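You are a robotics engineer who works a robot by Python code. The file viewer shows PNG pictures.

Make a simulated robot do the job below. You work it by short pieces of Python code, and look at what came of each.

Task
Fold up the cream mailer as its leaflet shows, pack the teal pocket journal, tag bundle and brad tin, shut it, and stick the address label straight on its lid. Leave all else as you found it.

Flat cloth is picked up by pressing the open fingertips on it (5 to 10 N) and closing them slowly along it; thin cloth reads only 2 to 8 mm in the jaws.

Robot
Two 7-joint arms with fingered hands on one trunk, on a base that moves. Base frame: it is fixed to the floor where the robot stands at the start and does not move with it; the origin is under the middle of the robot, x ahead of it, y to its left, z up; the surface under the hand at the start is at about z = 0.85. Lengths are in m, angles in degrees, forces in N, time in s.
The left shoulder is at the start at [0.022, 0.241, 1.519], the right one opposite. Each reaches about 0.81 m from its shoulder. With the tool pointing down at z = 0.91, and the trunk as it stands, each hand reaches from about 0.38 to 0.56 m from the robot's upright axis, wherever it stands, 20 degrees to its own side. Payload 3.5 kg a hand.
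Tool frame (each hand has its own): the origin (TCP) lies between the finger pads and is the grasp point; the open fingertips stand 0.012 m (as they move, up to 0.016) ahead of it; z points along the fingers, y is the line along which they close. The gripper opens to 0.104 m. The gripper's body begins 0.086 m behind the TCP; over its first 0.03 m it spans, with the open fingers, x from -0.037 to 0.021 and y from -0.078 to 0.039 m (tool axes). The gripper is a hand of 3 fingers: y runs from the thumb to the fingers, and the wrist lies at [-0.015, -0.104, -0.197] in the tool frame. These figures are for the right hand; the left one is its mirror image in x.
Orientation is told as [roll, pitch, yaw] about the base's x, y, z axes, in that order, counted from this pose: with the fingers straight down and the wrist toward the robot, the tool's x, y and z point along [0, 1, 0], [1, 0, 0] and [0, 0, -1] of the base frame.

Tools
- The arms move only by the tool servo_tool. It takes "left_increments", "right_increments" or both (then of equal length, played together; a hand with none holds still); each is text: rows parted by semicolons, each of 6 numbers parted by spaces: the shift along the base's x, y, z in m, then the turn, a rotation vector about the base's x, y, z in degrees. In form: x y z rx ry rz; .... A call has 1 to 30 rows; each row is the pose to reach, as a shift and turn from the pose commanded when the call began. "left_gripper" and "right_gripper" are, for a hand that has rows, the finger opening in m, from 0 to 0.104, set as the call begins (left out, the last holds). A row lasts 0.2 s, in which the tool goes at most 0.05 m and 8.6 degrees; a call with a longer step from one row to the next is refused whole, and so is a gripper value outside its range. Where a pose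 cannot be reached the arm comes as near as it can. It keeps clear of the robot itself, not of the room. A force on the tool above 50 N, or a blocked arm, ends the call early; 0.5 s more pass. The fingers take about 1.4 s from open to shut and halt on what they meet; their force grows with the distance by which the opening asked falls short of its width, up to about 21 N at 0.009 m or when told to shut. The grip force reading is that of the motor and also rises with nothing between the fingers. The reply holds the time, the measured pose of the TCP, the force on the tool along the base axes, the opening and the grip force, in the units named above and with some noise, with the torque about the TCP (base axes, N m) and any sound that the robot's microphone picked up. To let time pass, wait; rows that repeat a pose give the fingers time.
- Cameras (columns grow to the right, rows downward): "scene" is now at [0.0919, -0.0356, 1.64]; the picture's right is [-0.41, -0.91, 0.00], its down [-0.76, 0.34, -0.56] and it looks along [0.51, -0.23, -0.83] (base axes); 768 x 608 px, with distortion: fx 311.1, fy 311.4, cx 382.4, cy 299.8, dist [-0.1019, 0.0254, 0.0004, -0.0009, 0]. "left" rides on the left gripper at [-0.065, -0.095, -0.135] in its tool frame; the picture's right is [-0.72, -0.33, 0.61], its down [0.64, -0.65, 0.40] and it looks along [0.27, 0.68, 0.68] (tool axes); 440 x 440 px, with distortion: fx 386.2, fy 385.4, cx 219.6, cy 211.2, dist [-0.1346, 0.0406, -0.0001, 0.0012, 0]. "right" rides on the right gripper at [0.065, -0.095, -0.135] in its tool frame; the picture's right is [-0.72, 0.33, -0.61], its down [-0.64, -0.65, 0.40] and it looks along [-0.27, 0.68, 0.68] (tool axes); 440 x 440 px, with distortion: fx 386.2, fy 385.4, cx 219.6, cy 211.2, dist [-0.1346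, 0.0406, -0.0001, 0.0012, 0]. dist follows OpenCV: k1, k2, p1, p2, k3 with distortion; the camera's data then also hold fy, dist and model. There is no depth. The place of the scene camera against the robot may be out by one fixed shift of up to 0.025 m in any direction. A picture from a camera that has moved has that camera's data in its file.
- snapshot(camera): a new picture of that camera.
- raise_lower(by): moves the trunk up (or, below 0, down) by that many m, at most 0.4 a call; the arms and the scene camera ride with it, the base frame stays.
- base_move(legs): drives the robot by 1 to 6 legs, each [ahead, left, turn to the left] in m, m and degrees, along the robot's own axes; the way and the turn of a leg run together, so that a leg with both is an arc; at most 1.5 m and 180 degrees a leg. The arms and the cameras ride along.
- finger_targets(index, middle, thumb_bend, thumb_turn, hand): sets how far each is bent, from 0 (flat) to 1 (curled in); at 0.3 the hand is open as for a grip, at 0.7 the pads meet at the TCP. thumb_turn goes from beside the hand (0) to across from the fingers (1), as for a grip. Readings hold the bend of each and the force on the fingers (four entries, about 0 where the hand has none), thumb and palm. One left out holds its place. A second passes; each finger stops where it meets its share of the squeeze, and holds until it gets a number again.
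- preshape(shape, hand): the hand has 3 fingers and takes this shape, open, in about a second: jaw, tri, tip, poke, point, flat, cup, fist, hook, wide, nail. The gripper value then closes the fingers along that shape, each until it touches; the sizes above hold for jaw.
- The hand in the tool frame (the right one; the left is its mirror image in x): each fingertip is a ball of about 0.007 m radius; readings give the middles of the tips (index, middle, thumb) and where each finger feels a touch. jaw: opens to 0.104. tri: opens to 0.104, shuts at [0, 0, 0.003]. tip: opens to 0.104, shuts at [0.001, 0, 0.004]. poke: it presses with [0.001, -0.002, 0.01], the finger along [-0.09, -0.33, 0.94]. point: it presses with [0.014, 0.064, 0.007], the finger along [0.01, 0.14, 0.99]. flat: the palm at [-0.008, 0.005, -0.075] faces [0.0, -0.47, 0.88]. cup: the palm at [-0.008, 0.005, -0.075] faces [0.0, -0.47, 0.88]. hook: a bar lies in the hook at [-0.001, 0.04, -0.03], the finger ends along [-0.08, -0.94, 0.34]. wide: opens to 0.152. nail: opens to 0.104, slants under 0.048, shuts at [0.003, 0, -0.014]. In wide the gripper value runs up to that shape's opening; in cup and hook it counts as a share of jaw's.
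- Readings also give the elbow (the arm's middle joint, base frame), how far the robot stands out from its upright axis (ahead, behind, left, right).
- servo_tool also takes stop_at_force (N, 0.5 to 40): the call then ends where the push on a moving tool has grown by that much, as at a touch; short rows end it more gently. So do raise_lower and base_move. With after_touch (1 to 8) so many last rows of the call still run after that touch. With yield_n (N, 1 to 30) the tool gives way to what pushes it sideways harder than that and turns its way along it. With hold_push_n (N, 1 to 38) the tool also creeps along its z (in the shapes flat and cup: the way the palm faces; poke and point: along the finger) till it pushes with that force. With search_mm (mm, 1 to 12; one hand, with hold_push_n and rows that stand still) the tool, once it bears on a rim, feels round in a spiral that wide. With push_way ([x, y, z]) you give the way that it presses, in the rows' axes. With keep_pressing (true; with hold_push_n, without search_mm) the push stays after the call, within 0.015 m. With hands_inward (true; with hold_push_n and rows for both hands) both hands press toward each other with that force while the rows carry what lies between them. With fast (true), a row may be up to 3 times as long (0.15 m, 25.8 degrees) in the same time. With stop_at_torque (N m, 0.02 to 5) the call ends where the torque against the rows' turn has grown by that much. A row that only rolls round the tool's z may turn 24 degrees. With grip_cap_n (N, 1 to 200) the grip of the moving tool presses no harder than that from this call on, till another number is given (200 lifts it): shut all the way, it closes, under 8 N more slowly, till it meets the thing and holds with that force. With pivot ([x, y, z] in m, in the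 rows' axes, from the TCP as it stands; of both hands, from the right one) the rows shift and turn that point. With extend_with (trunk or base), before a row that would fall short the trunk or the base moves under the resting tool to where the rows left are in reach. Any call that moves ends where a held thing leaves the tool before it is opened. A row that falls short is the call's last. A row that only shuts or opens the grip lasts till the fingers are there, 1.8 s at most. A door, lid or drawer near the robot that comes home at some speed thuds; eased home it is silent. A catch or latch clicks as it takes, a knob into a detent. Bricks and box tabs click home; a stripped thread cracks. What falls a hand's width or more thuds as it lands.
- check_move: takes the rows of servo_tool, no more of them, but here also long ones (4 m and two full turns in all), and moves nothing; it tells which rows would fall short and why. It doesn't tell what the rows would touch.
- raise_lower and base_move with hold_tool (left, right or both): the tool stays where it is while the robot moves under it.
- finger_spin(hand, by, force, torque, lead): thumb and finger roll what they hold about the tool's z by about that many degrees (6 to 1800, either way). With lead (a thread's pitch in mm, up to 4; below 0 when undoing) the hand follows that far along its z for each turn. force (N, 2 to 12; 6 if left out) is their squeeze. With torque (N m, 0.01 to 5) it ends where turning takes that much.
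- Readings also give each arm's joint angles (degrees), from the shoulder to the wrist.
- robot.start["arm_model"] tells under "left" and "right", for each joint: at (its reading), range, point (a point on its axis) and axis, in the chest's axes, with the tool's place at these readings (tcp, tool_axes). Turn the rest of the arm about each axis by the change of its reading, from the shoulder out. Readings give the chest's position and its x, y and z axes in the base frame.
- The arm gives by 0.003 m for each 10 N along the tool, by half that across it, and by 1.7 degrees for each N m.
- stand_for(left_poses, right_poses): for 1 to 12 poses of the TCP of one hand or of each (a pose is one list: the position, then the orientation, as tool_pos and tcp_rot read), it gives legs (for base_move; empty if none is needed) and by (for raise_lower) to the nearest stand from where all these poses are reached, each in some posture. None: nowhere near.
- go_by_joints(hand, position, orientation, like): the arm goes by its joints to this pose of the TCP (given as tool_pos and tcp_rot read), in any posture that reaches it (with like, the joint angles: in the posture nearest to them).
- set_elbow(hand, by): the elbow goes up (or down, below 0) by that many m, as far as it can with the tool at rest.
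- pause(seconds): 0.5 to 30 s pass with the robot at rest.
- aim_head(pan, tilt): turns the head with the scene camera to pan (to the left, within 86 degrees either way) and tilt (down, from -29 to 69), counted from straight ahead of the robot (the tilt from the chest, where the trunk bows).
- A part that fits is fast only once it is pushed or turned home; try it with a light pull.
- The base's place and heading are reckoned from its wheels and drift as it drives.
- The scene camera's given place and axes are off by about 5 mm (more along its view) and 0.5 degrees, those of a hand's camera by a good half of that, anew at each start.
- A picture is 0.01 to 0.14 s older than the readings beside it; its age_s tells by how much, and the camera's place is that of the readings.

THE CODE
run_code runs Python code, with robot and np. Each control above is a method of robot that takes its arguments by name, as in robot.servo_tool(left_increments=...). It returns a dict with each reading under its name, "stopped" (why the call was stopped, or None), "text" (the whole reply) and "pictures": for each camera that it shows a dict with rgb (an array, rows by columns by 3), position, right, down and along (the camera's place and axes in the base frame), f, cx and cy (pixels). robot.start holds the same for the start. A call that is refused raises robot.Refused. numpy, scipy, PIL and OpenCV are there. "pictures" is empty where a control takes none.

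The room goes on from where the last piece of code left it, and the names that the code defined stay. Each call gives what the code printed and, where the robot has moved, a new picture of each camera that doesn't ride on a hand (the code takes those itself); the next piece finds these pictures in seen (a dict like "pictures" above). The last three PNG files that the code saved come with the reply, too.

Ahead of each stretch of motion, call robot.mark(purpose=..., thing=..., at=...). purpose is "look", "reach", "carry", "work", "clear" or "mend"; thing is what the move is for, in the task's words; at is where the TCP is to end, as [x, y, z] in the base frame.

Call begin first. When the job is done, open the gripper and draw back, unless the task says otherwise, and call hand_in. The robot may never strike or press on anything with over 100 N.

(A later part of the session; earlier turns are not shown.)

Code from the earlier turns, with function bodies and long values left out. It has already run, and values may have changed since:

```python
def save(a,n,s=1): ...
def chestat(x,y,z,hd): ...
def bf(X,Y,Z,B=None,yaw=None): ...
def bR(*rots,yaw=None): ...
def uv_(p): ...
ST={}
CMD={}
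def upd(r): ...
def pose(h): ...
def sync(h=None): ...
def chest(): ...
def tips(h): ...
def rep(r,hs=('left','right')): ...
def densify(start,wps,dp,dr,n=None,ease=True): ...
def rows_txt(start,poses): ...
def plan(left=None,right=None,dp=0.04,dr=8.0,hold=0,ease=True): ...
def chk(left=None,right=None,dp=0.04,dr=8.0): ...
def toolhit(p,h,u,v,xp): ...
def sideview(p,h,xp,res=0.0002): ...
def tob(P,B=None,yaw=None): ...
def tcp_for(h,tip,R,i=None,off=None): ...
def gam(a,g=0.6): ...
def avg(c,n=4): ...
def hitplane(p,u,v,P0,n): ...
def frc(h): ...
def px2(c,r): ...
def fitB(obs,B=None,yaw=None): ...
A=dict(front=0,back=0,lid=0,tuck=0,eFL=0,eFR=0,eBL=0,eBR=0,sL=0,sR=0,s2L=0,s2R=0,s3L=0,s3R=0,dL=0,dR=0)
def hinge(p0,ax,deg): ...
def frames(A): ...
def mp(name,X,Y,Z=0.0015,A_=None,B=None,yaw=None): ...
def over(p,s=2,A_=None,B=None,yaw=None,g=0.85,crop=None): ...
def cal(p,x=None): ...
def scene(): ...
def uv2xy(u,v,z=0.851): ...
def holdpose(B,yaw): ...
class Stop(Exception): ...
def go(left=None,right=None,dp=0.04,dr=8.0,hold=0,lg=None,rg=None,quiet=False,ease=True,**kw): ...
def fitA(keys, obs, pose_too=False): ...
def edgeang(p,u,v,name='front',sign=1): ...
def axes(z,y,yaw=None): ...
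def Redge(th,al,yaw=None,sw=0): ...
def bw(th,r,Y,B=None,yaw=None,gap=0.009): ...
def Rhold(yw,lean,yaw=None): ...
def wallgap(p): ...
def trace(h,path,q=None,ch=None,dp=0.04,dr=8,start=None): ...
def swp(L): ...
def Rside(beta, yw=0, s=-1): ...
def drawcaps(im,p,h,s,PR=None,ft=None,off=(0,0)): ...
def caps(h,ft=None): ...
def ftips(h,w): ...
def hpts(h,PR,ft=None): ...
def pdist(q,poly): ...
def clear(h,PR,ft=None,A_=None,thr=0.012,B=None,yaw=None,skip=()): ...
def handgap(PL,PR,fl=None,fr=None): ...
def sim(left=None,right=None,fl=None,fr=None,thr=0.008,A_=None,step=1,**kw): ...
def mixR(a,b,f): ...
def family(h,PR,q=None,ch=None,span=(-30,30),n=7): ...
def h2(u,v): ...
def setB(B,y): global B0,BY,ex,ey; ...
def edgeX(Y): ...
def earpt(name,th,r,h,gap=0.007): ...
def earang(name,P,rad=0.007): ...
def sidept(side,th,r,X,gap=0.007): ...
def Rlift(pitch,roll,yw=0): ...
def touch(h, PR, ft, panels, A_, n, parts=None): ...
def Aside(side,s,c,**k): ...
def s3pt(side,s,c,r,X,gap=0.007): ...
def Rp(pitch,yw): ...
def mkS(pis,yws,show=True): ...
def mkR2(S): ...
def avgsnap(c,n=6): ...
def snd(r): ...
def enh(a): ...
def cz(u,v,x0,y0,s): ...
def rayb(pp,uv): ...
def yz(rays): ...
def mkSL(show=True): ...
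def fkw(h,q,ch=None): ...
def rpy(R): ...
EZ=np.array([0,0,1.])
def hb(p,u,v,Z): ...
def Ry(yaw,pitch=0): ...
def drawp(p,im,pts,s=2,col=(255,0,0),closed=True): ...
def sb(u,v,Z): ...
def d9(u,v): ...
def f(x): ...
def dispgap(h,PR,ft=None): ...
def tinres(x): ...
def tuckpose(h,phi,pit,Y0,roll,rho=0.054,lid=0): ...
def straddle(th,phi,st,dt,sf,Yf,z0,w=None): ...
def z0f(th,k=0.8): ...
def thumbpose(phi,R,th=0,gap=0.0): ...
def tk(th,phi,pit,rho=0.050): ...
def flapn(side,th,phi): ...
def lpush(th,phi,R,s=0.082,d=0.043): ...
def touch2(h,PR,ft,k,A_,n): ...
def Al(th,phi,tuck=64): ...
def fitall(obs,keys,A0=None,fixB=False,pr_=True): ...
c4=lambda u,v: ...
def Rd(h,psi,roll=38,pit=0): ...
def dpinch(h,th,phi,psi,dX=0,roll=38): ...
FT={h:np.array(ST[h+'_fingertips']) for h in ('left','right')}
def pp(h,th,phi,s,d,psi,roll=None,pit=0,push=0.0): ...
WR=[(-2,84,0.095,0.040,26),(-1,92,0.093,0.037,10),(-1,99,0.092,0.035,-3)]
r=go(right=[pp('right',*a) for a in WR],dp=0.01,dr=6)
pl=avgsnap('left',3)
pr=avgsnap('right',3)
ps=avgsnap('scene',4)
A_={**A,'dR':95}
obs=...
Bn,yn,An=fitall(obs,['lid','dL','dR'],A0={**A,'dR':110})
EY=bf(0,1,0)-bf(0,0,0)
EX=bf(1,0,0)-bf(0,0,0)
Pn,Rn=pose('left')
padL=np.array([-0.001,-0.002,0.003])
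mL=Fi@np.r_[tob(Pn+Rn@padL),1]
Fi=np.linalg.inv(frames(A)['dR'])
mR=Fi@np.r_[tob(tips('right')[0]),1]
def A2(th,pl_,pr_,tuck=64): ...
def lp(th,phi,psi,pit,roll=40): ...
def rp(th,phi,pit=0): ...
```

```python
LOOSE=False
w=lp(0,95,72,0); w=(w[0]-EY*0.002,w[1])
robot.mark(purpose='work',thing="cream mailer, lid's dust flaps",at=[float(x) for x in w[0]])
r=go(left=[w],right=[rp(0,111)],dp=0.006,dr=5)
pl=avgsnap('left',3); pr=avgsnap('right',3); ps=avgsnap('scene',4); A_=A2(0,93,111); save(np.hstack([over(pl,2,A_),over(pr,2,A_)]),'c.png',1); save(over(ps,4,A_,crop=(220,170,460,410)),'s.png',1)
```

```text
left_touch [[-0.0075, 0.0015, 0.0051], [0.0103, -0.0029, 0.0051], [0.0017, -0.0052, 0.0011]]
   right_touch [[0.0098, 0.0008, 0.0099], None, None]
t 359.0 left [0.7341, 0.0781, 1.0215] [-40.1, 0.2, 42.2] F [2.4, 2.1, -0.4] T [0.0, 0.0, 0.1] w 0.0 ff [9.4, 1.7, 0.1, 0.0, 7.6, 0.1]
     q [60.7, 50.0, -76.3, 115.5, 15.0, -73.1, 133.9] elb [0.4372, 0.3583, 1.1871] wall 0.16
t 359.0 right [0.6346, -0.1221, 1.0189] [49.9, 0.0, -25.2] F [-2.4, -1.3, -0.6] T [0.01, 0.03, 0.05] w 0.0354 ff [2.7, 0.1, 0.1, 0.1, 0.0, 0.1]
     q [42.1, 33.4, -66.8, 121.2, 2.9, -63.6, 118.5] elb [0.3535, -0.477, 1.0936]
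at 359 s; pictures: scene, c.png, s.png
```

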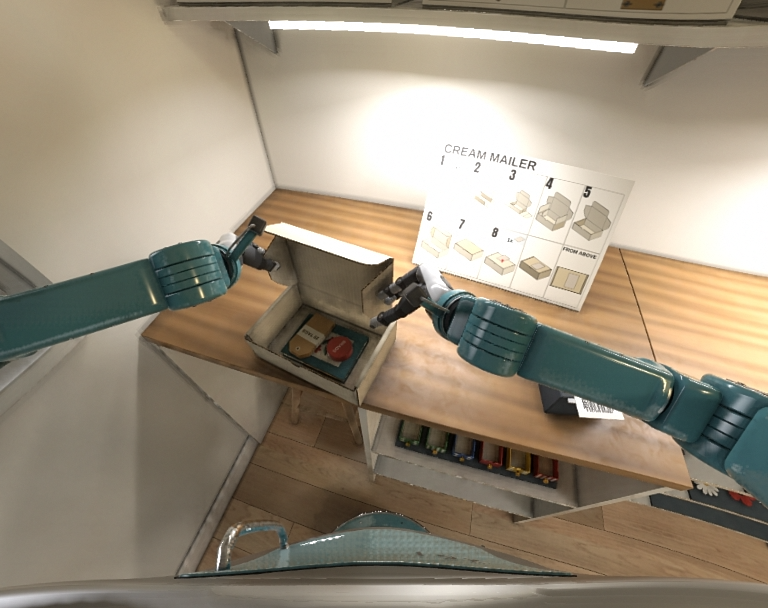

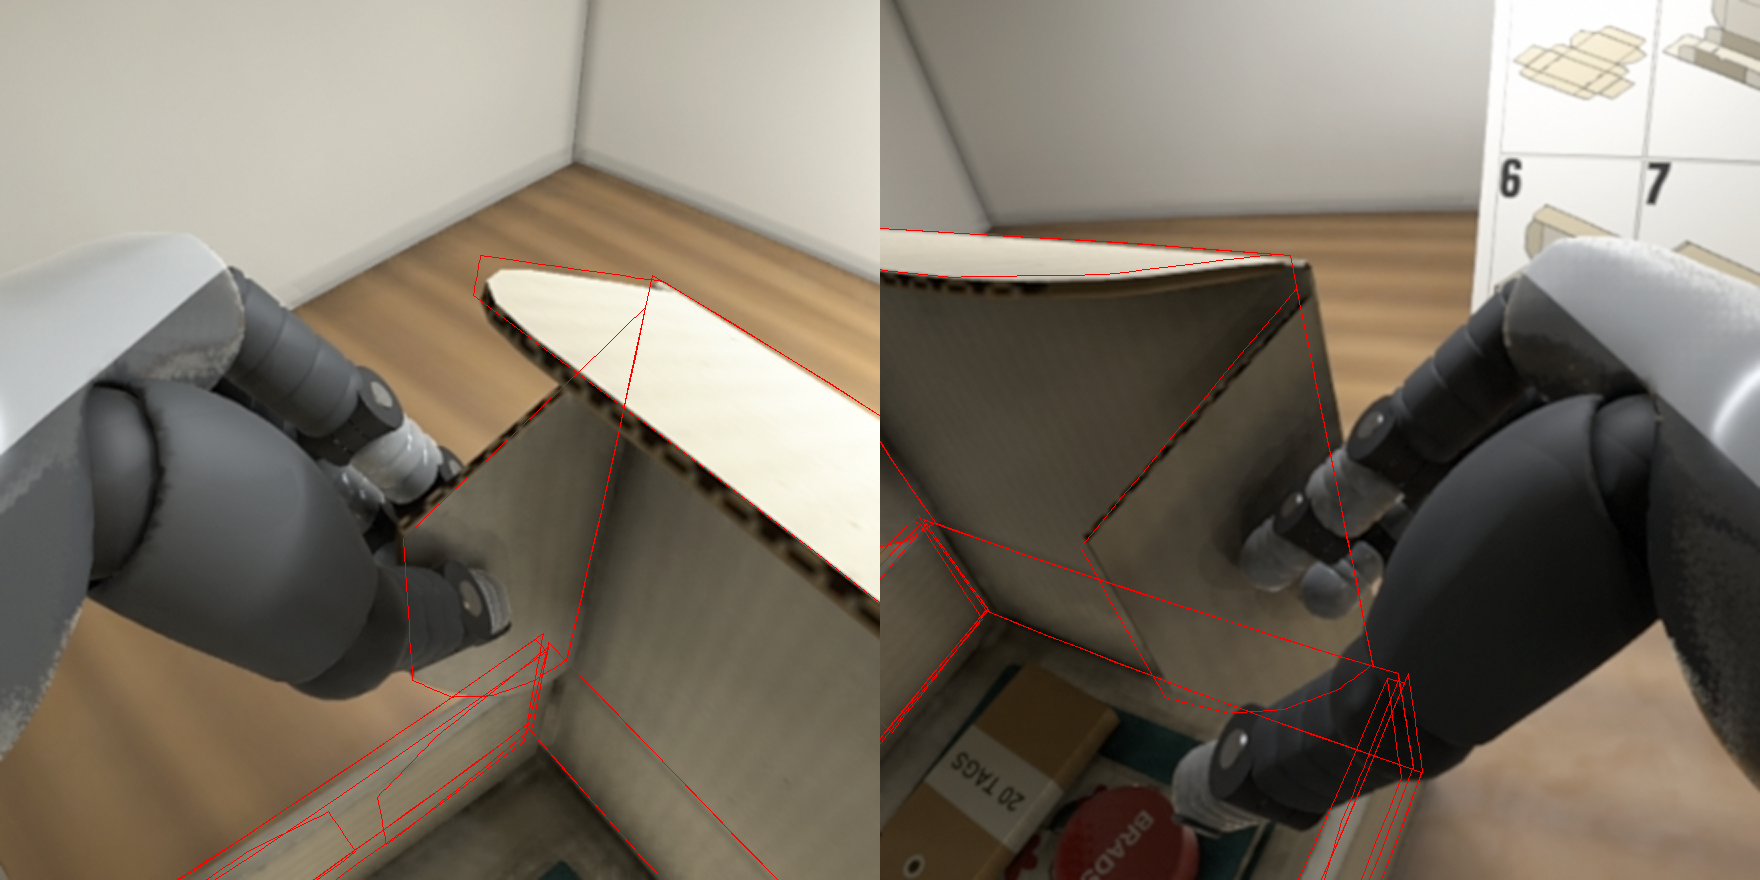

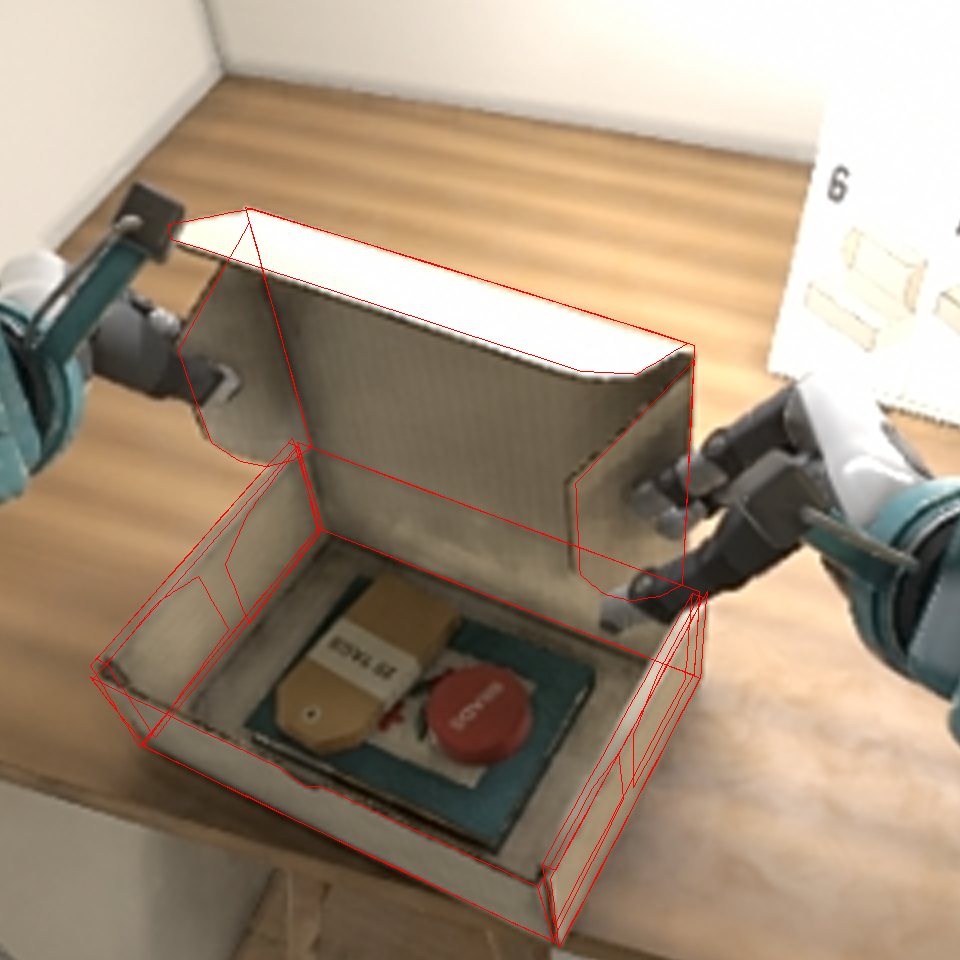

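```python
def lw(t,bx=0.0):
    w=lp(t,95,71,0.4*t); return (w[0]-EY*0.002-EZ*0.003*min(1,t/10)+EX*bx,w[1])
def rw(t,bx=0.0):
    w=rp(t,111); return (w[0]-EZ*0.003*min(1,t/10)+EX*bx,w[1])
robot.mark(purpose='work',thing="cream mailer, lid",at=[float(x) for x in lw(42,0.006)[0]])
r=go(left=[lw(8,0.002),lw(17,0.003),lw(26,0.004)],right=[rw(8,0.002),rw(17,0.003),rw(26,0.004)],dp=0.006,dr=4)
pl=avgsnap('left',3); pr=avgsnap('right',3); ps=avgsnap('scene',4); A_=A2(25,93,111); save(np.hstack([over(pl,2,A_),over(pr,2,A_)]),'c.png',1); save(over(ps,4,A_,crop=(220,170,460,410)),'s.png',1)
```

```text
!! left off by 0.0055
   left_touch [[-0.0074, 0.0, 0.0051], [0.009, -0.004, 0.0043], [0.0006, -0.0052, 0.0021]]
   right_touch [[0.0101, 0.002, 0.0104], None, None]
t 361.2 left [0.7051, 0.0947, 0.9917] [-50.3, -3.1, 41.5] F [-0.9, 4.9, 7.6] T [-0.12, 0.0, 0.1] w 0.0 ff [10.5, 0.9, 0.0, 0.1, 8.2, 0.1]
     q [47.9, 56.1, -76.7, 119.1, -7.3, -63.5, 148.1] elb [0.3925, 0.3845, 1.1649] wall 0.15
t 361.2 right [0.6043, -0.1055, 0.9912] [49.9, -0.2, -25.2] F [-1.6, -1.8, -0.4] T [-0.01, 0.0, -0.01] w 0.036 ff [2.2, 0.0, 0.0, 0.0, 0.0, 0.0]
     q [36.1, 31.3, -69.1, 122.1, -5.5, -64.7, 120.5] elb [0.3323, -0.4624, 1.0744]
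at 361 s; pictures: scene, c.png, s.png
```

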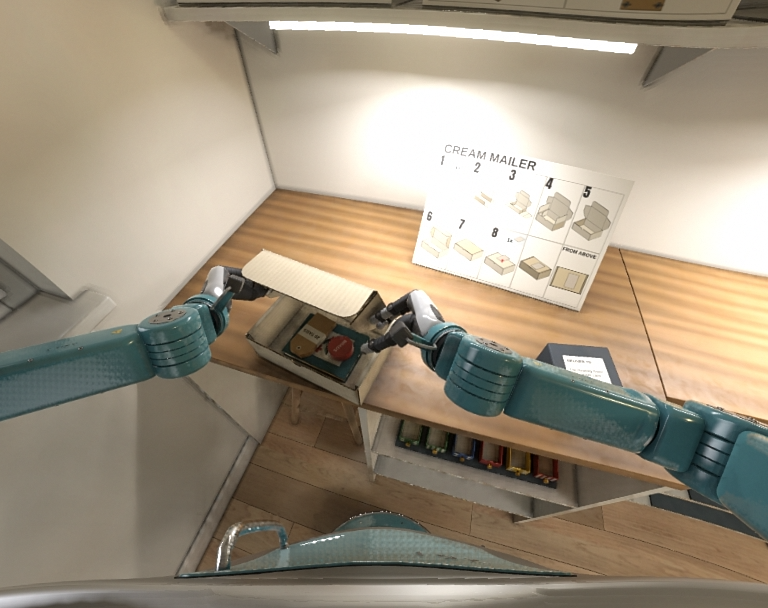

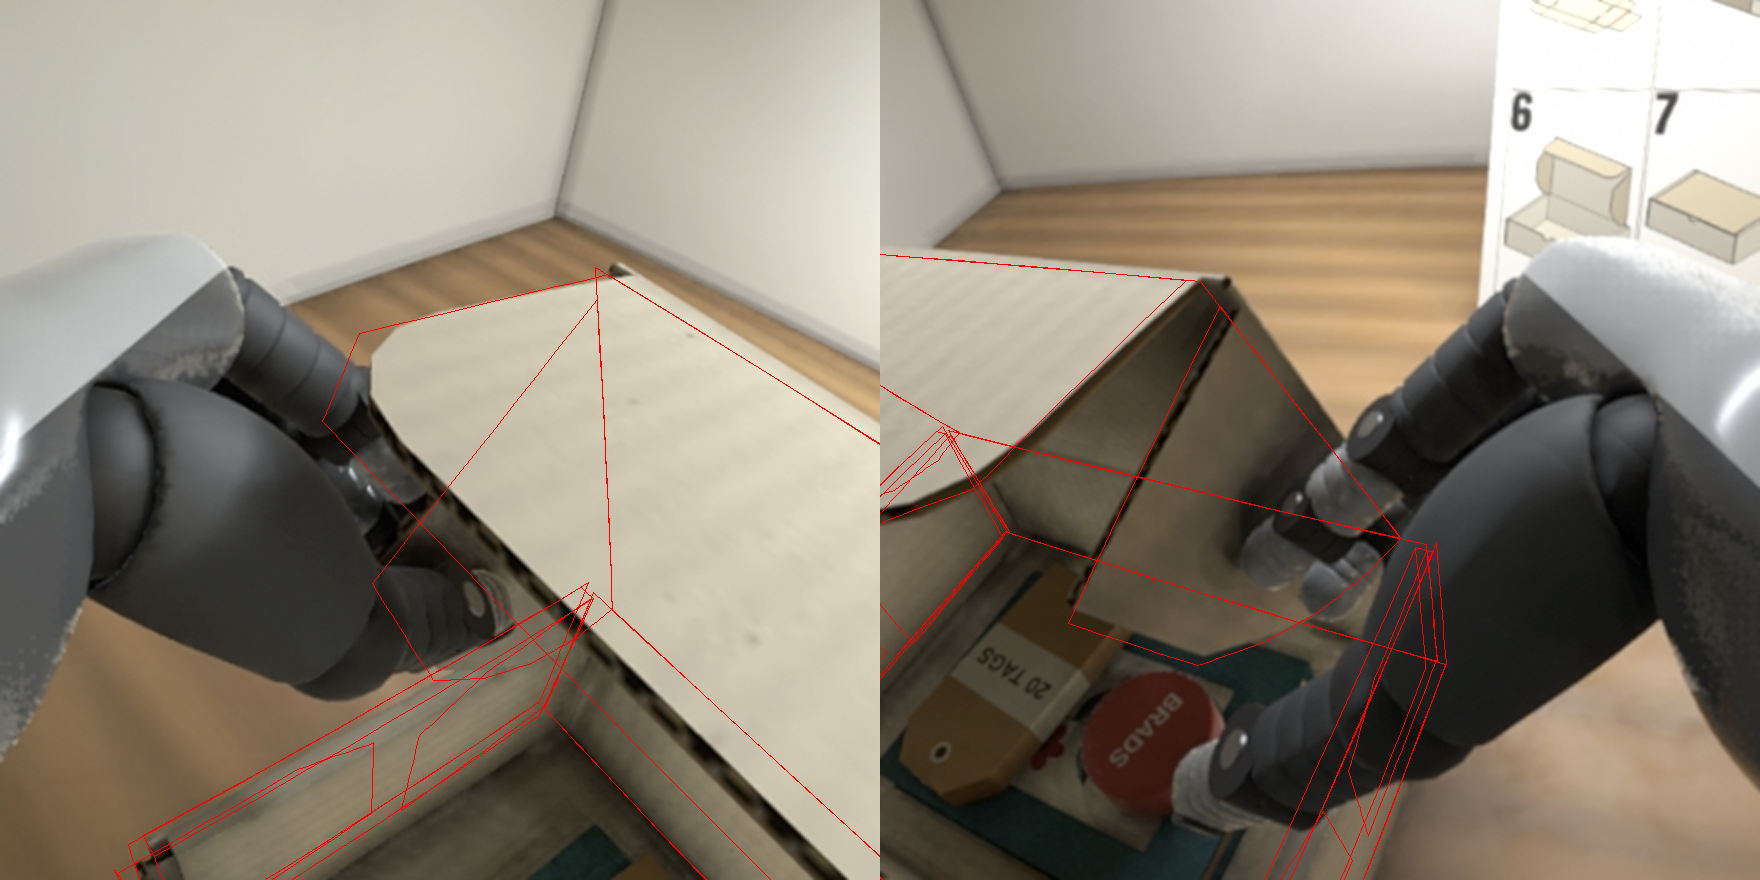

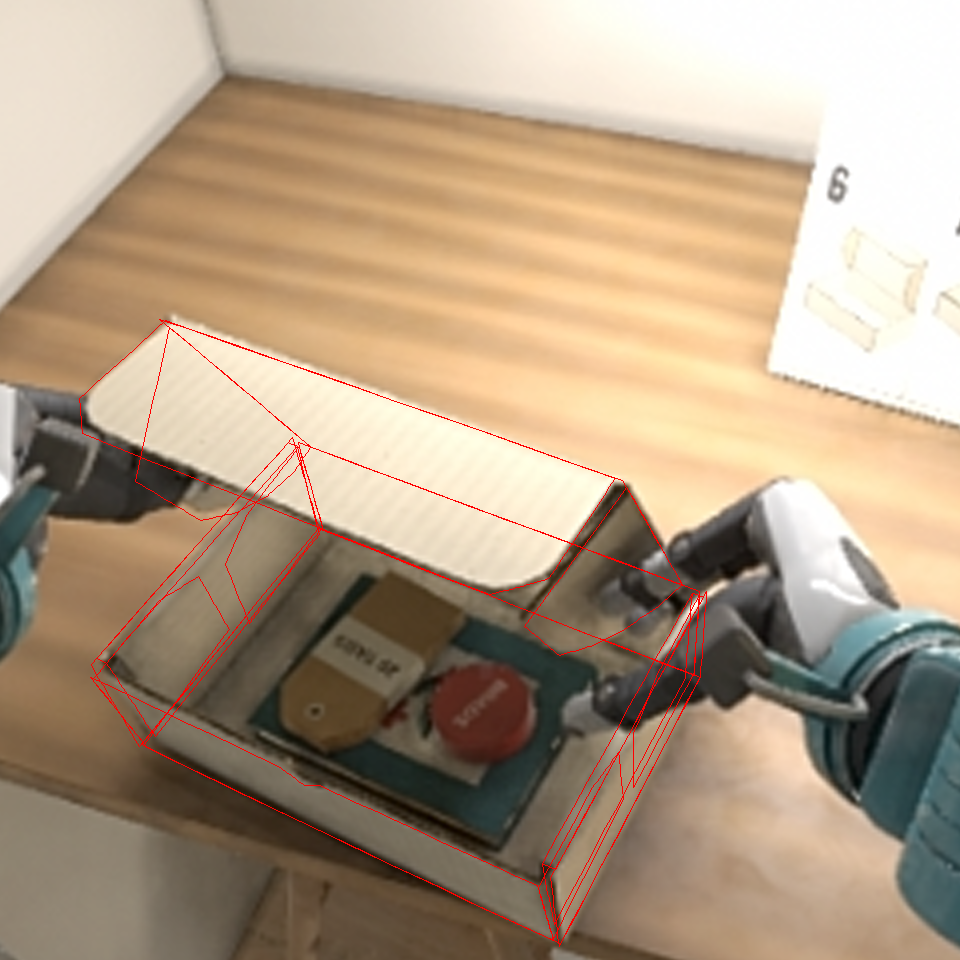

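```python
pl=avgsnap('left',12); pr=avgsnap('right',8)
save(enh(pl['rgb'][250:400,150:330]),'a.png',7)
save(enh(pr['rgb'][130:300,0:140]),'b.png',6)
```

```text
at 361 s; pictures: a.png, b.png
```

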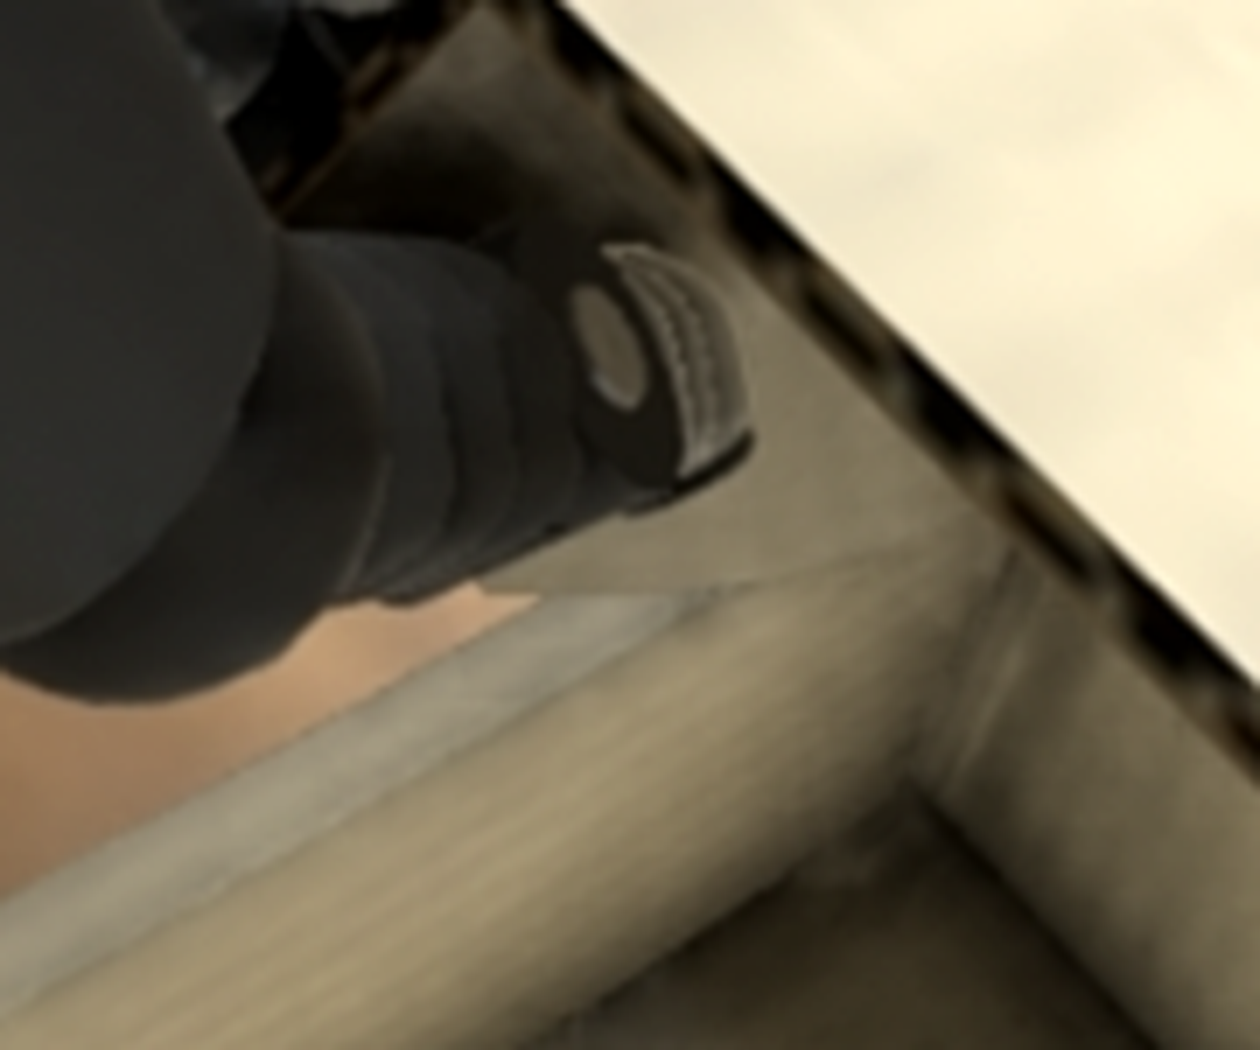

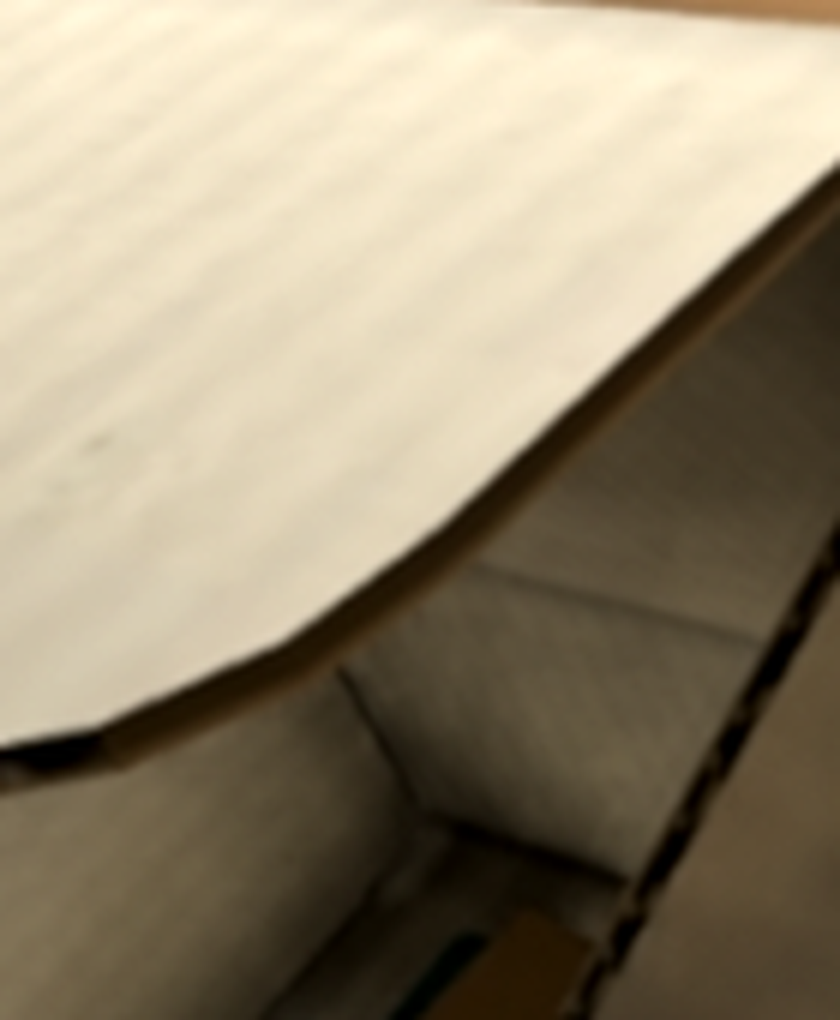

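```python
def lw(t,bx=0.0):
    w=lp(t,94,70,0.4*t); return (w[0]-EY*0.002-EZ*0.003+EX*bx,w[1])
def rw(t,bx=0.0,phi=108):
    w=rp(t,phi); return (w[0]-EZ*0.001+EX*bx,w[1])
r=go(left=[lw(36,0.004),lw(46,0.004)],right=[rw(35,0.003),rw(45,0.003,104)],dp=0.006,dr=4,hold=1)
pl=avgsnap('left',3); pr=avgsnap('right',3); ps=avgsnap('scene',4); A_=A2(45,93,104); save(np.hstack([over(pl,2,A_),over(pr,2,A_)]),'c.png',1); save(over(ps,4,A_,crop=(220,170,460,410)),'s.png',1)
```

```text
left_touch [[-0.0061, -0.0008, 0.0039], [0.0092, -0.004, 0.005], [0.001, -0.0058, 0.0019]]
   right_touch [[0.0101, 0.0025, 0.0107], None, None]
t 363.3 left [0.6917, 0.1025, 0.958] [-57.6, -5.9, 40.9] F [-0.8, 3.2, 4.7] T [-0.14, -0.06, 0.02] w 0.0 ff [9.8, 0.5, 0.0, 0.1, 8.7, 0.0]
     q [34.3, 56.0, -72.1, 114.3, -28.0, -55.8, 159.9] elb [0.3586, 0.3871, 1.1353] wall 0.16
t 363.3 right [0.5858, -0.0996, 0.966] [49.9, -0.1, -25.2] F [-0.8, -1.2, -2.0] T [-0.03, 0.01, 0.02] w 0.0373 ff [1.4, 0.0, 0.1, 0.0, 0.1, 0.0]
     q [32.4, 31.0, -71.6, 121.2, -11.6, -63.4, 123.1] elb [0.3163, -0.4583, 1.0627]
at 363 s; pictures: scene, c.png, s.png
```

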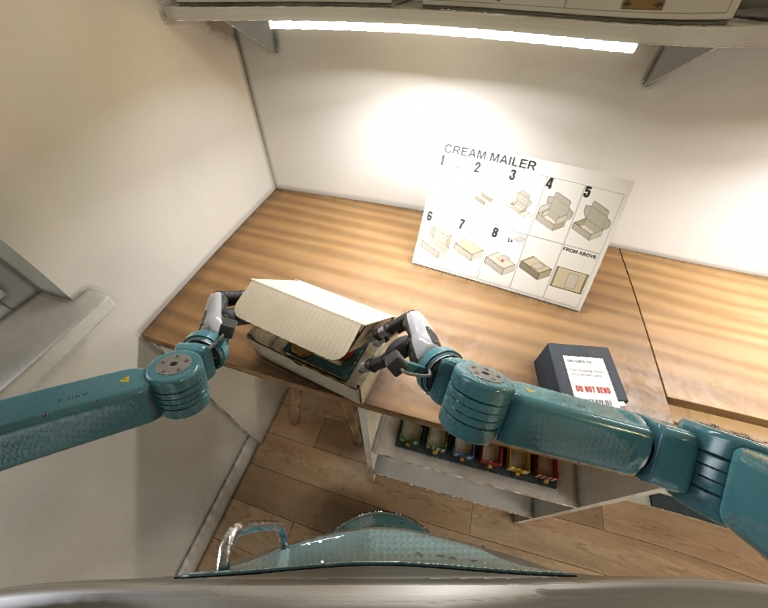

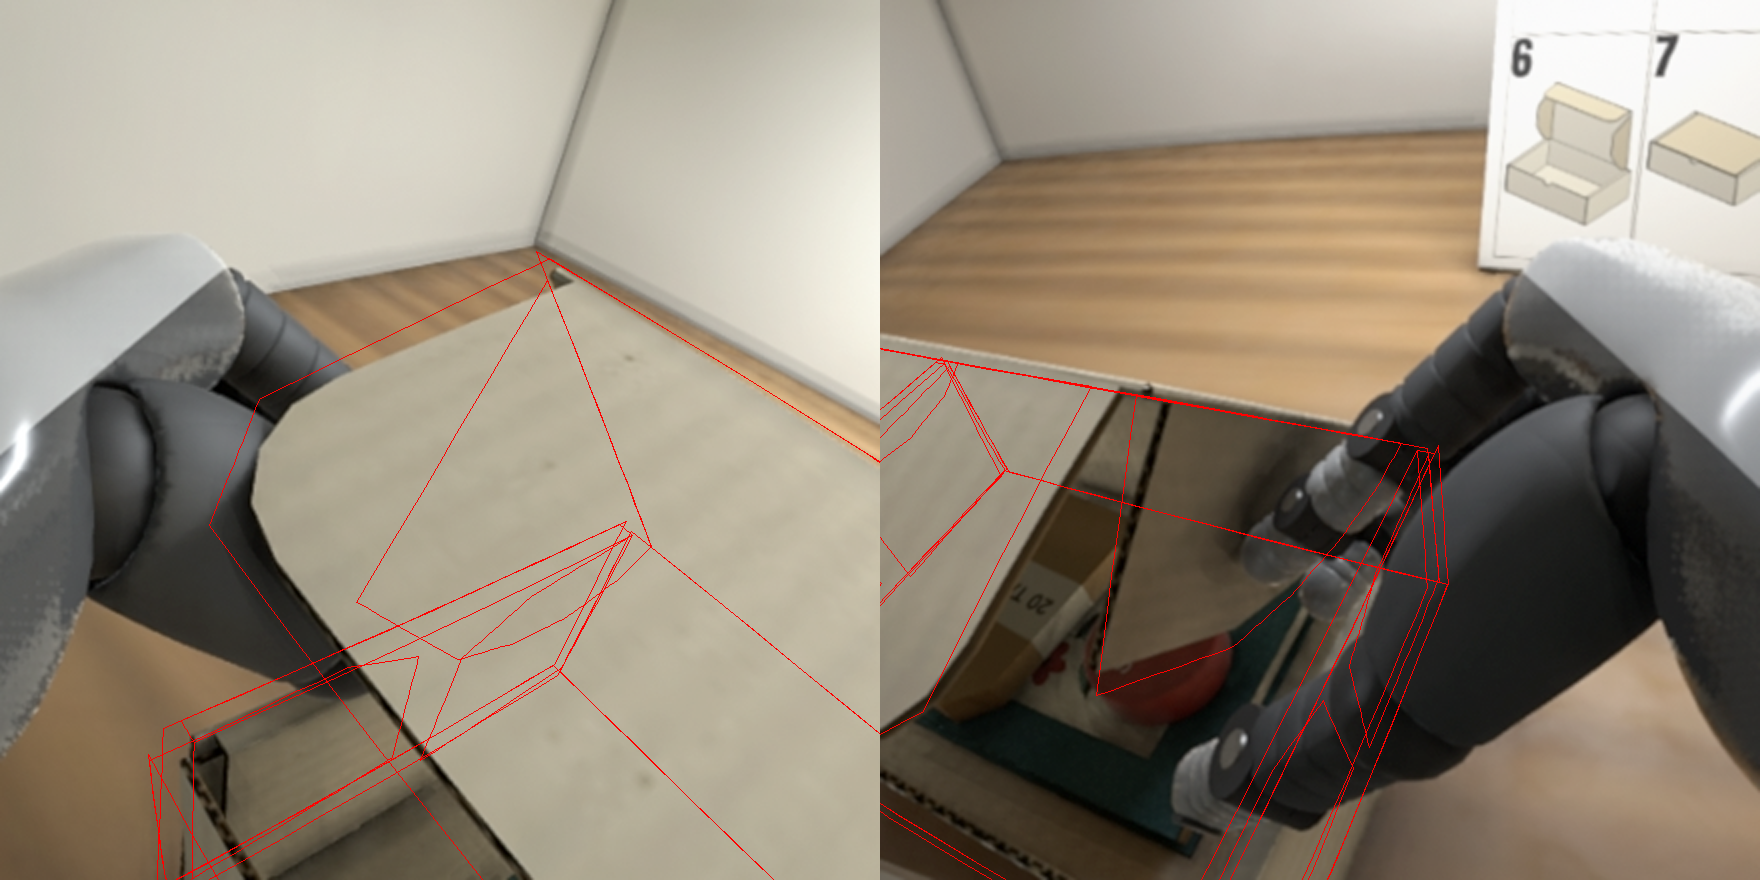

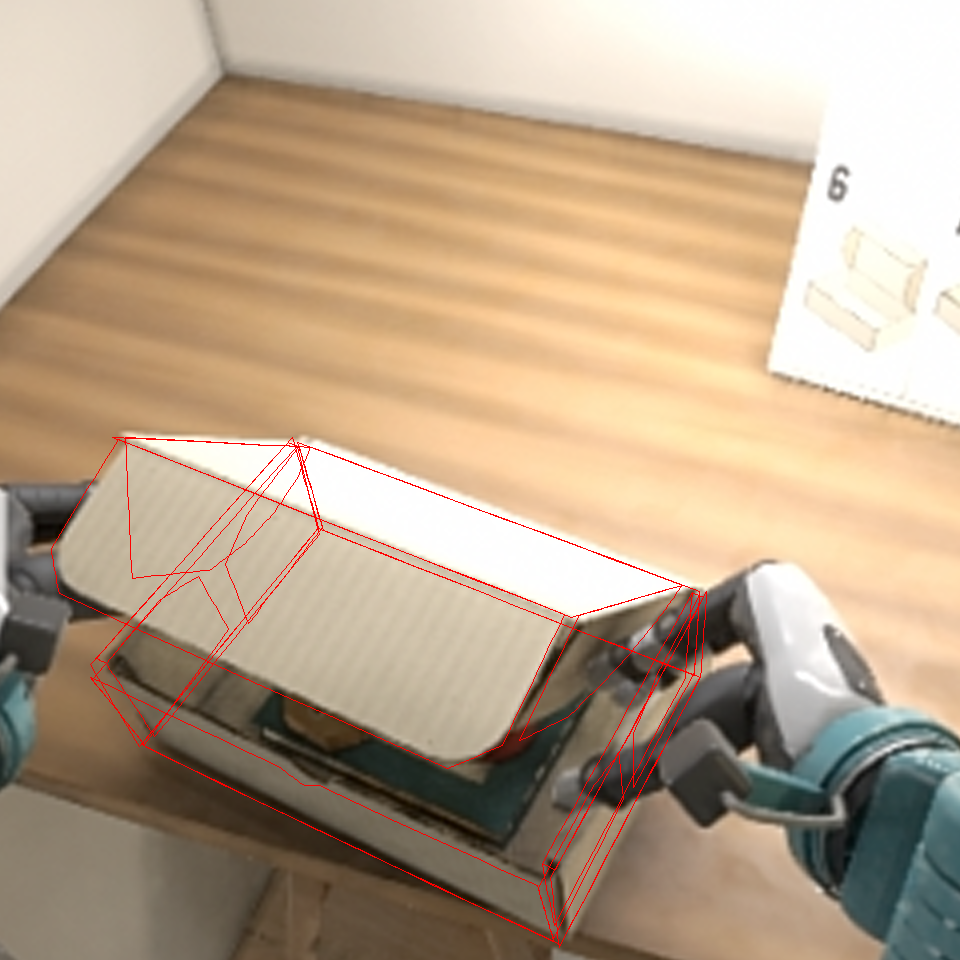

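```python
obs=[(ps,('sL',-0.082,0.1965,0),c4(106,660)),(ps,('sR',-0.082,-0.1965,0),c4(561,873)),(ps,('base',-0.0805,-0.1215,0),c4(570,935)),(ps,('lid',0.309,-0.109,0.0),c4(580,621)),(ps,('lid',0.309,0.109,0),c4(128,434)),(ps,('sR',0.081,-0.1965,0),c4(709,591)),(ps,('front',-0.144,0,0.0015),c4(320,779)),(ps,('tuck',0.377,-0.08,0),c4(435,762)),
 (pl,('lid',0.309,0.109,0.0),h2(557,268)),(pl,('sL',-0.082,0.1965,0),h2(190,737)),(pr,('lid',0.309,-0.109,0.0),h2(1150,386)),(pr,('dR',0.277,-0.1735,0.0015),h2(1097,678))]
Bn,yn,An=fitall(obs,['lid','dR','tuck'],A0=A2(45,92,104))
setB(Bn,yn); A.update(An); EY=bf(0,1,0)-bf(0,0,0); EX=bf(1,0,0)-bf(0,0,0)
def pair(h,T,Fm,z0):
    y=Fm-T; L=np.linalg.norm(y); y=y/L; z0=EX*z0[0]+EY*z0[1]+EZ*z0[2]; z=z0-y*(z0@y); z/=np.linalg.norm(z); R=np.c_[np.cross(y,z),y,z]
    w_=L-0.015; ft=ftips(h,w_); return (T-R@np.array(ft[2]),R),w_
Ah={**A,'dR':88,'dL':88}
for s_,Yt,Yf,z0 in [(0.06,-0.06,-0.04,(0,0.8,-1)),(0.06,-0.07,-0.035,(0,0.5,-1)),(0.05,-0.075,-0.035,(0,0.5,-1)),(0.05,-0.085,-0.035,(0,0.3,-1)),(0.05,-0.06,-0.04,(0,1.2,-1))]:
    PH_,w_=pair('right',mp('lid',0.154+s_,Yt,-0.009,Ah),bf(0.093,Yf,0.055),z0); ft=ftips('right',w_)
    print(s_,Yt,Yf,z0,round(w_,3),[tob(PH_[0]+PH_[1]@np.array(t)).round(3).tolist() for t in ft],clear('right',PH_,ft,Ah,0.015),(PH_[1].T@np.c_[EX,EY,EZ])[1:].round(2).tolist()); trace('right',[(bf(0.03,-0.19,0.16),mixR(CMD['right'][1],PH_[1],0.5)),PH_])
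```

```text
fit [ 6.529000e-01 -6.200000e-03 -3.004820e+01  4.632970e+01  1.111099e+02
  6.436860e+01] shift [ 0.0041 -0.0044  0.    ] res [-1.4  0.3  1.9  0.2  1.   1.4  1.5 -0.9 -0.8  1.3  2.9 -0.8 -0.5  0.7
  0.2 -0.3  1.2  0.6 -1.2 -1.4 -2.5  0.6  1.3 -1.4]
0.06 -0.06 -0.04 (0, 0.8, -1) 0.072 [[0.095, -0.035, 0.058], [0.087, -0.047, 0.049], [0.044, -0.06, 0.124]] {'back': ('f1', -2), 'lid': ('t2', 1)} [[0.56, 0.23, -0.8], [-0.67, 0.7, -0.27]]
0 [ 46.  53. -64. 123.  46. -48. 113.] err 0.000 0 elb [ 0.32 -0.55  1.15] wr [ 0.48 -0.33  1.15] 
1 [ 54.  18. -63.  64.  88. -52.  75.] err 0.000 0 elb [ 0.42 -0.4   1.12] wr [ 0.66 -0.27  1.07] 
0.06 -0.07 -0.035 (0, 0.5, -1) 0.076 [[0.092, -0.029, 0.057], [0.092, -0.045, 0.05], [0.044, -0.07, 0.124]] {'back': ('f0', 3), 'lid': ('t2', 1)} [[0.53, 0.38, -0.76], [-0.85, 0.23, -0.48]]
0 [ 54.  50. -67. 118.  59. -55.  92.] err 0.000 0 elb [ 0.35 -0.54  1.17] wr [ 0.52 -0.32  1.18] 
1 [ 70.  -4. -64.  21.  90. -75.  34.] err 0.000 0 elb [ 0.47 -0.29  1.19] wr [ 0.74 -0.23  1.11] 
0.05 -0.075 -0.035 (0, 0.5, -1) 0.07 [[0.091, -0.03, 0.057], [0.094, -0.045, 0.05], [0.052, -0.075, 0.117]] {'back': ('f0', 2), 'lid': ('t2', 1)} [[0.49, 0.47, -0.73], [-0.85, 0.08, -0.52]]
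0 [ 57.  49. -68. 117.  62. -56.  86.] err 0.000 0 elb [ 0.35 -0.54  1.17] wr [ 0.53 -0.32  1.18] 
1 [ 74.  -9. -78.  11. 103. -75.  22.] err 0.008 3 elb [ 0.48 -0.27  1.2 ] wr [ 0.74 -0.22  1.12] 
0.05 -0.085 -0.035 (0, 0.3, -1) 0.075 [[0.089, -0.031, 0.056], [0.099, -0.044, 0.052], [0.052, -0.085, 0.117]] {'back': ('f0', 0), 'lid': ('t2', 1)} [[0.46, 0.56, -0.69], [-0.67, -0.3, -0.68]]
0 [ 62.  45. -71. 116.  61. -64.  78.] err 0.000 0 elb [ 0.38 -0.53  1.18] wr [ 0.54 -0.3   1.2 ] 
1 [ 78. -15. -84.  11.  91. -78.  12.] err 0.013 4 elb [ 0.47 -0.23  1.22] wr [ 0.73 -0.16  1.15] 
0.05 -0.06 -0.04 (0, 1.2, -1) 0.062 [[0.096, -0.036, 0.058], [0.085, -0.045, 0.048], [0.052, -0.06, 0.117]] {'back': ('f1', -4), 'lid': ('t2', 1)} [[0.54, 0.26, -0.8], [-0.55, 0.83, -0.1]]
0 [ 42.  55. -65. 124.  40. -41. 121.] err 0.000 0 elb [ 0.3  -0.56  1.15] wr [ 0.47 -0.34  1.13] 
1 [ 47.  22. -62.  69.  94. -39.  76.] err 0.000 0 elb [ 0.39 -0.42  1.1 ] wr [ 0.63 -0.28  1.03]
at 363 s; pictures: none, as the robot has not moved
```

```python
PH_,WH=pair('right',mp('lid',0.154+0.06,-0.066,-0.0085,Ah),bf(0.0935,-0.037,0.054),(0,0.62,-1)); ftH=ftips('right',WH)
print(WH,[tob(PH_[0]+PH_[1]@np.array(t)).round(3).tolist() for t in ftH],max(uv_(q)[0] for q in hpts('right',PH_,ftH)[1]))
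PR0=CMD['right']
pathR=[(PR0[0]-EY*0.04+EZ*0.01,PR0[1]),(bf(0.025,-0.165,0.15),mixR(PR0[1],PH_[1],0.35)),(bf(0.075,-0.115,0.15),mixR(PR0[1],PH_[1],0.8)),(PH_[0]+EZ*0.03+EX*0.014-EY*0.008,PH_[1]),(PH_[0]+EZ*0.008+EX*0.004,PH_[1]),PH_]
trace('right',pathR); sim(right=pathR,fr=ftH,A_=Ah,thr=0.012,dp=0.03)
```

```text
0.07524262243071857 [[0.094, -0.032, 0.057], [0.09, -0.046, 0.048], [0.044, -0.066, 0.124]] 0.756
0 [ 30.  39. -71. 129. -11. -63. 124.] err 0.000 0 elb [ 0.3  -0.49  1.08] wr [ 0.4  -0.24  1.09] 
1 [ 47.  47. -67. 123.  34. -53. 111.] err 0.000 0 elb [ 0.34 -0.53  1.14] wr [ 0.48 -0.29  1.15] 
2 [ 60.  31. -64.  85.  82. -60.  76.] err 0.000 0 elb [ 0.41 -0.47  1.15] wr [ 0.64 -0.3   1.16] 
3 [ 64.  11. -63.  49.  92. -68.  56.] err 0.000 0 elb [ 0.46 -0.37  1.16] wr [ 0.71 -0.27  1.12] 
4 [ 62.   9. -63.  47.  92. -66.  55.] err 0.000 0 elb [ 0.45 -0.36  1.15] wr [ 0.71 -0.26  1.1 ] 
5 [ 61.   9. -63.  47.  92. -65.  55.] err 0.000 0 elb [ 0.45 -0.36  1.15] wr [ 0.7  -0.26  1.09] 
0 R[-0.012 -0.121  0.116] {'lid': ('f0', -6), 'dR': ('f0', -8)}  
1 R[-0.012 -0.137  0.12 ] {'lid': ('f0', 9), 'dR': ('f0', 9)}  
2 R[-0.008 -0.156  0.127] {}  
3 R[ 0.007 -0.16   0.138] {}  
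4 R[ 0.022 -0.164  0.148] {}  
5 R[ 0.038 -0.152  0.15 ] {}  
6 R[ 0.053 -0.137  0.15 ] {}  
7 R[ 0.069 -0.121  0.15 ] {}  
8 R[ 0.078 -0.099  0.141] {}  
9 R[ 0.083 -0.074  0.127] {}  
10 R[ 0.081 -0.057  0.109] {'back': ('f1', 10), 'lid': ('f1', 12)}  
11 R[ 0.074 -0.053  0.095] {'back': ('f1', 3), 'lid': ('t2', 6)}  
12 R[ 0.071 -0.053  0.09 ] {'back': ('f1', 1), 'lid': ('t2', 1)}
at 363 s; pictures: none, as the robot has not moved
```

```python
LOOSE=True
robot.mark(purpose='reach',thing="cream mailer, back wall and lid",at=[float(x) for x in PH_[0]])
r=go(right=pathR,rg=WH,dp=0.03); rep(r,('left',)); print([tob(t).round(3) for t in tips('right')])
A.update({'dR':88,'dL':90})
pl=avgsnap('left',3); pr=avgsnap('right',3); ps=avgsnap('scene',4); save(np.hstack([over(pl,2),over(pr,2)]),'c.png',1); save(over(ps,4,crop=(220,220,460,410)),'s.png',1)
```

```text
left_touch [[-0.0084, -0.0009, 0.0052], [0.0097, -0.0052, 0.0042], [-0.0001, -0.0062, 0.0022]]
   right_touch [None, [-0.0149, 0.0466, 0.0119], [-0.0058, -0.0505, 0.0114]]
t 366.4 right [0.6902, -0.0883, 0.9442] [53.5, 50.1, 0.2] F [1.0, -1.4, 1.3] T [0.0, 0.0, -0.03] w 0.0783 ff [0.1, 1.7, 0.0, 0.1, 0.9, 0.1]
     q [63.2, 9.6, -67.7, 46.2, 95.7, -63.7, 54.1] elb [0.4538, -0.3632, 1.1564] 
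   left_touch [[-0.0084, -0.0009, 0.0052], [0.0097, -0.0052, 0.0042], [-0.0001, -0.0062, 0.0022]]
   right_touch [None, [-0.0149, 0.0466, 0.0119], [-0.0058, -0.0505, 0.0114]]
t 366.4 left [0.6905, 0.102, 0.958] [-57.4, -5.8, 40.8] F [0.1, 1.0, 2.9] T [-0.07, -0.03, 0.1] w 0.0 ff [9.5, 0.8, 0.1, 0.0, 9.5, 0.1]
     q [34.3, 55.9, -72.2, 114.4, -27.6, -56.1, 159.6] elb [0.3596, 0.39, 1.1354] wall 0.16
[array([ 0.097, -0.031,  0.061]), array([ 0.093, -0.044,  0.051]), array([ 0.045, -0.065,  0.127])]
at 366 s; pictures: scene, c.png, s.png
```

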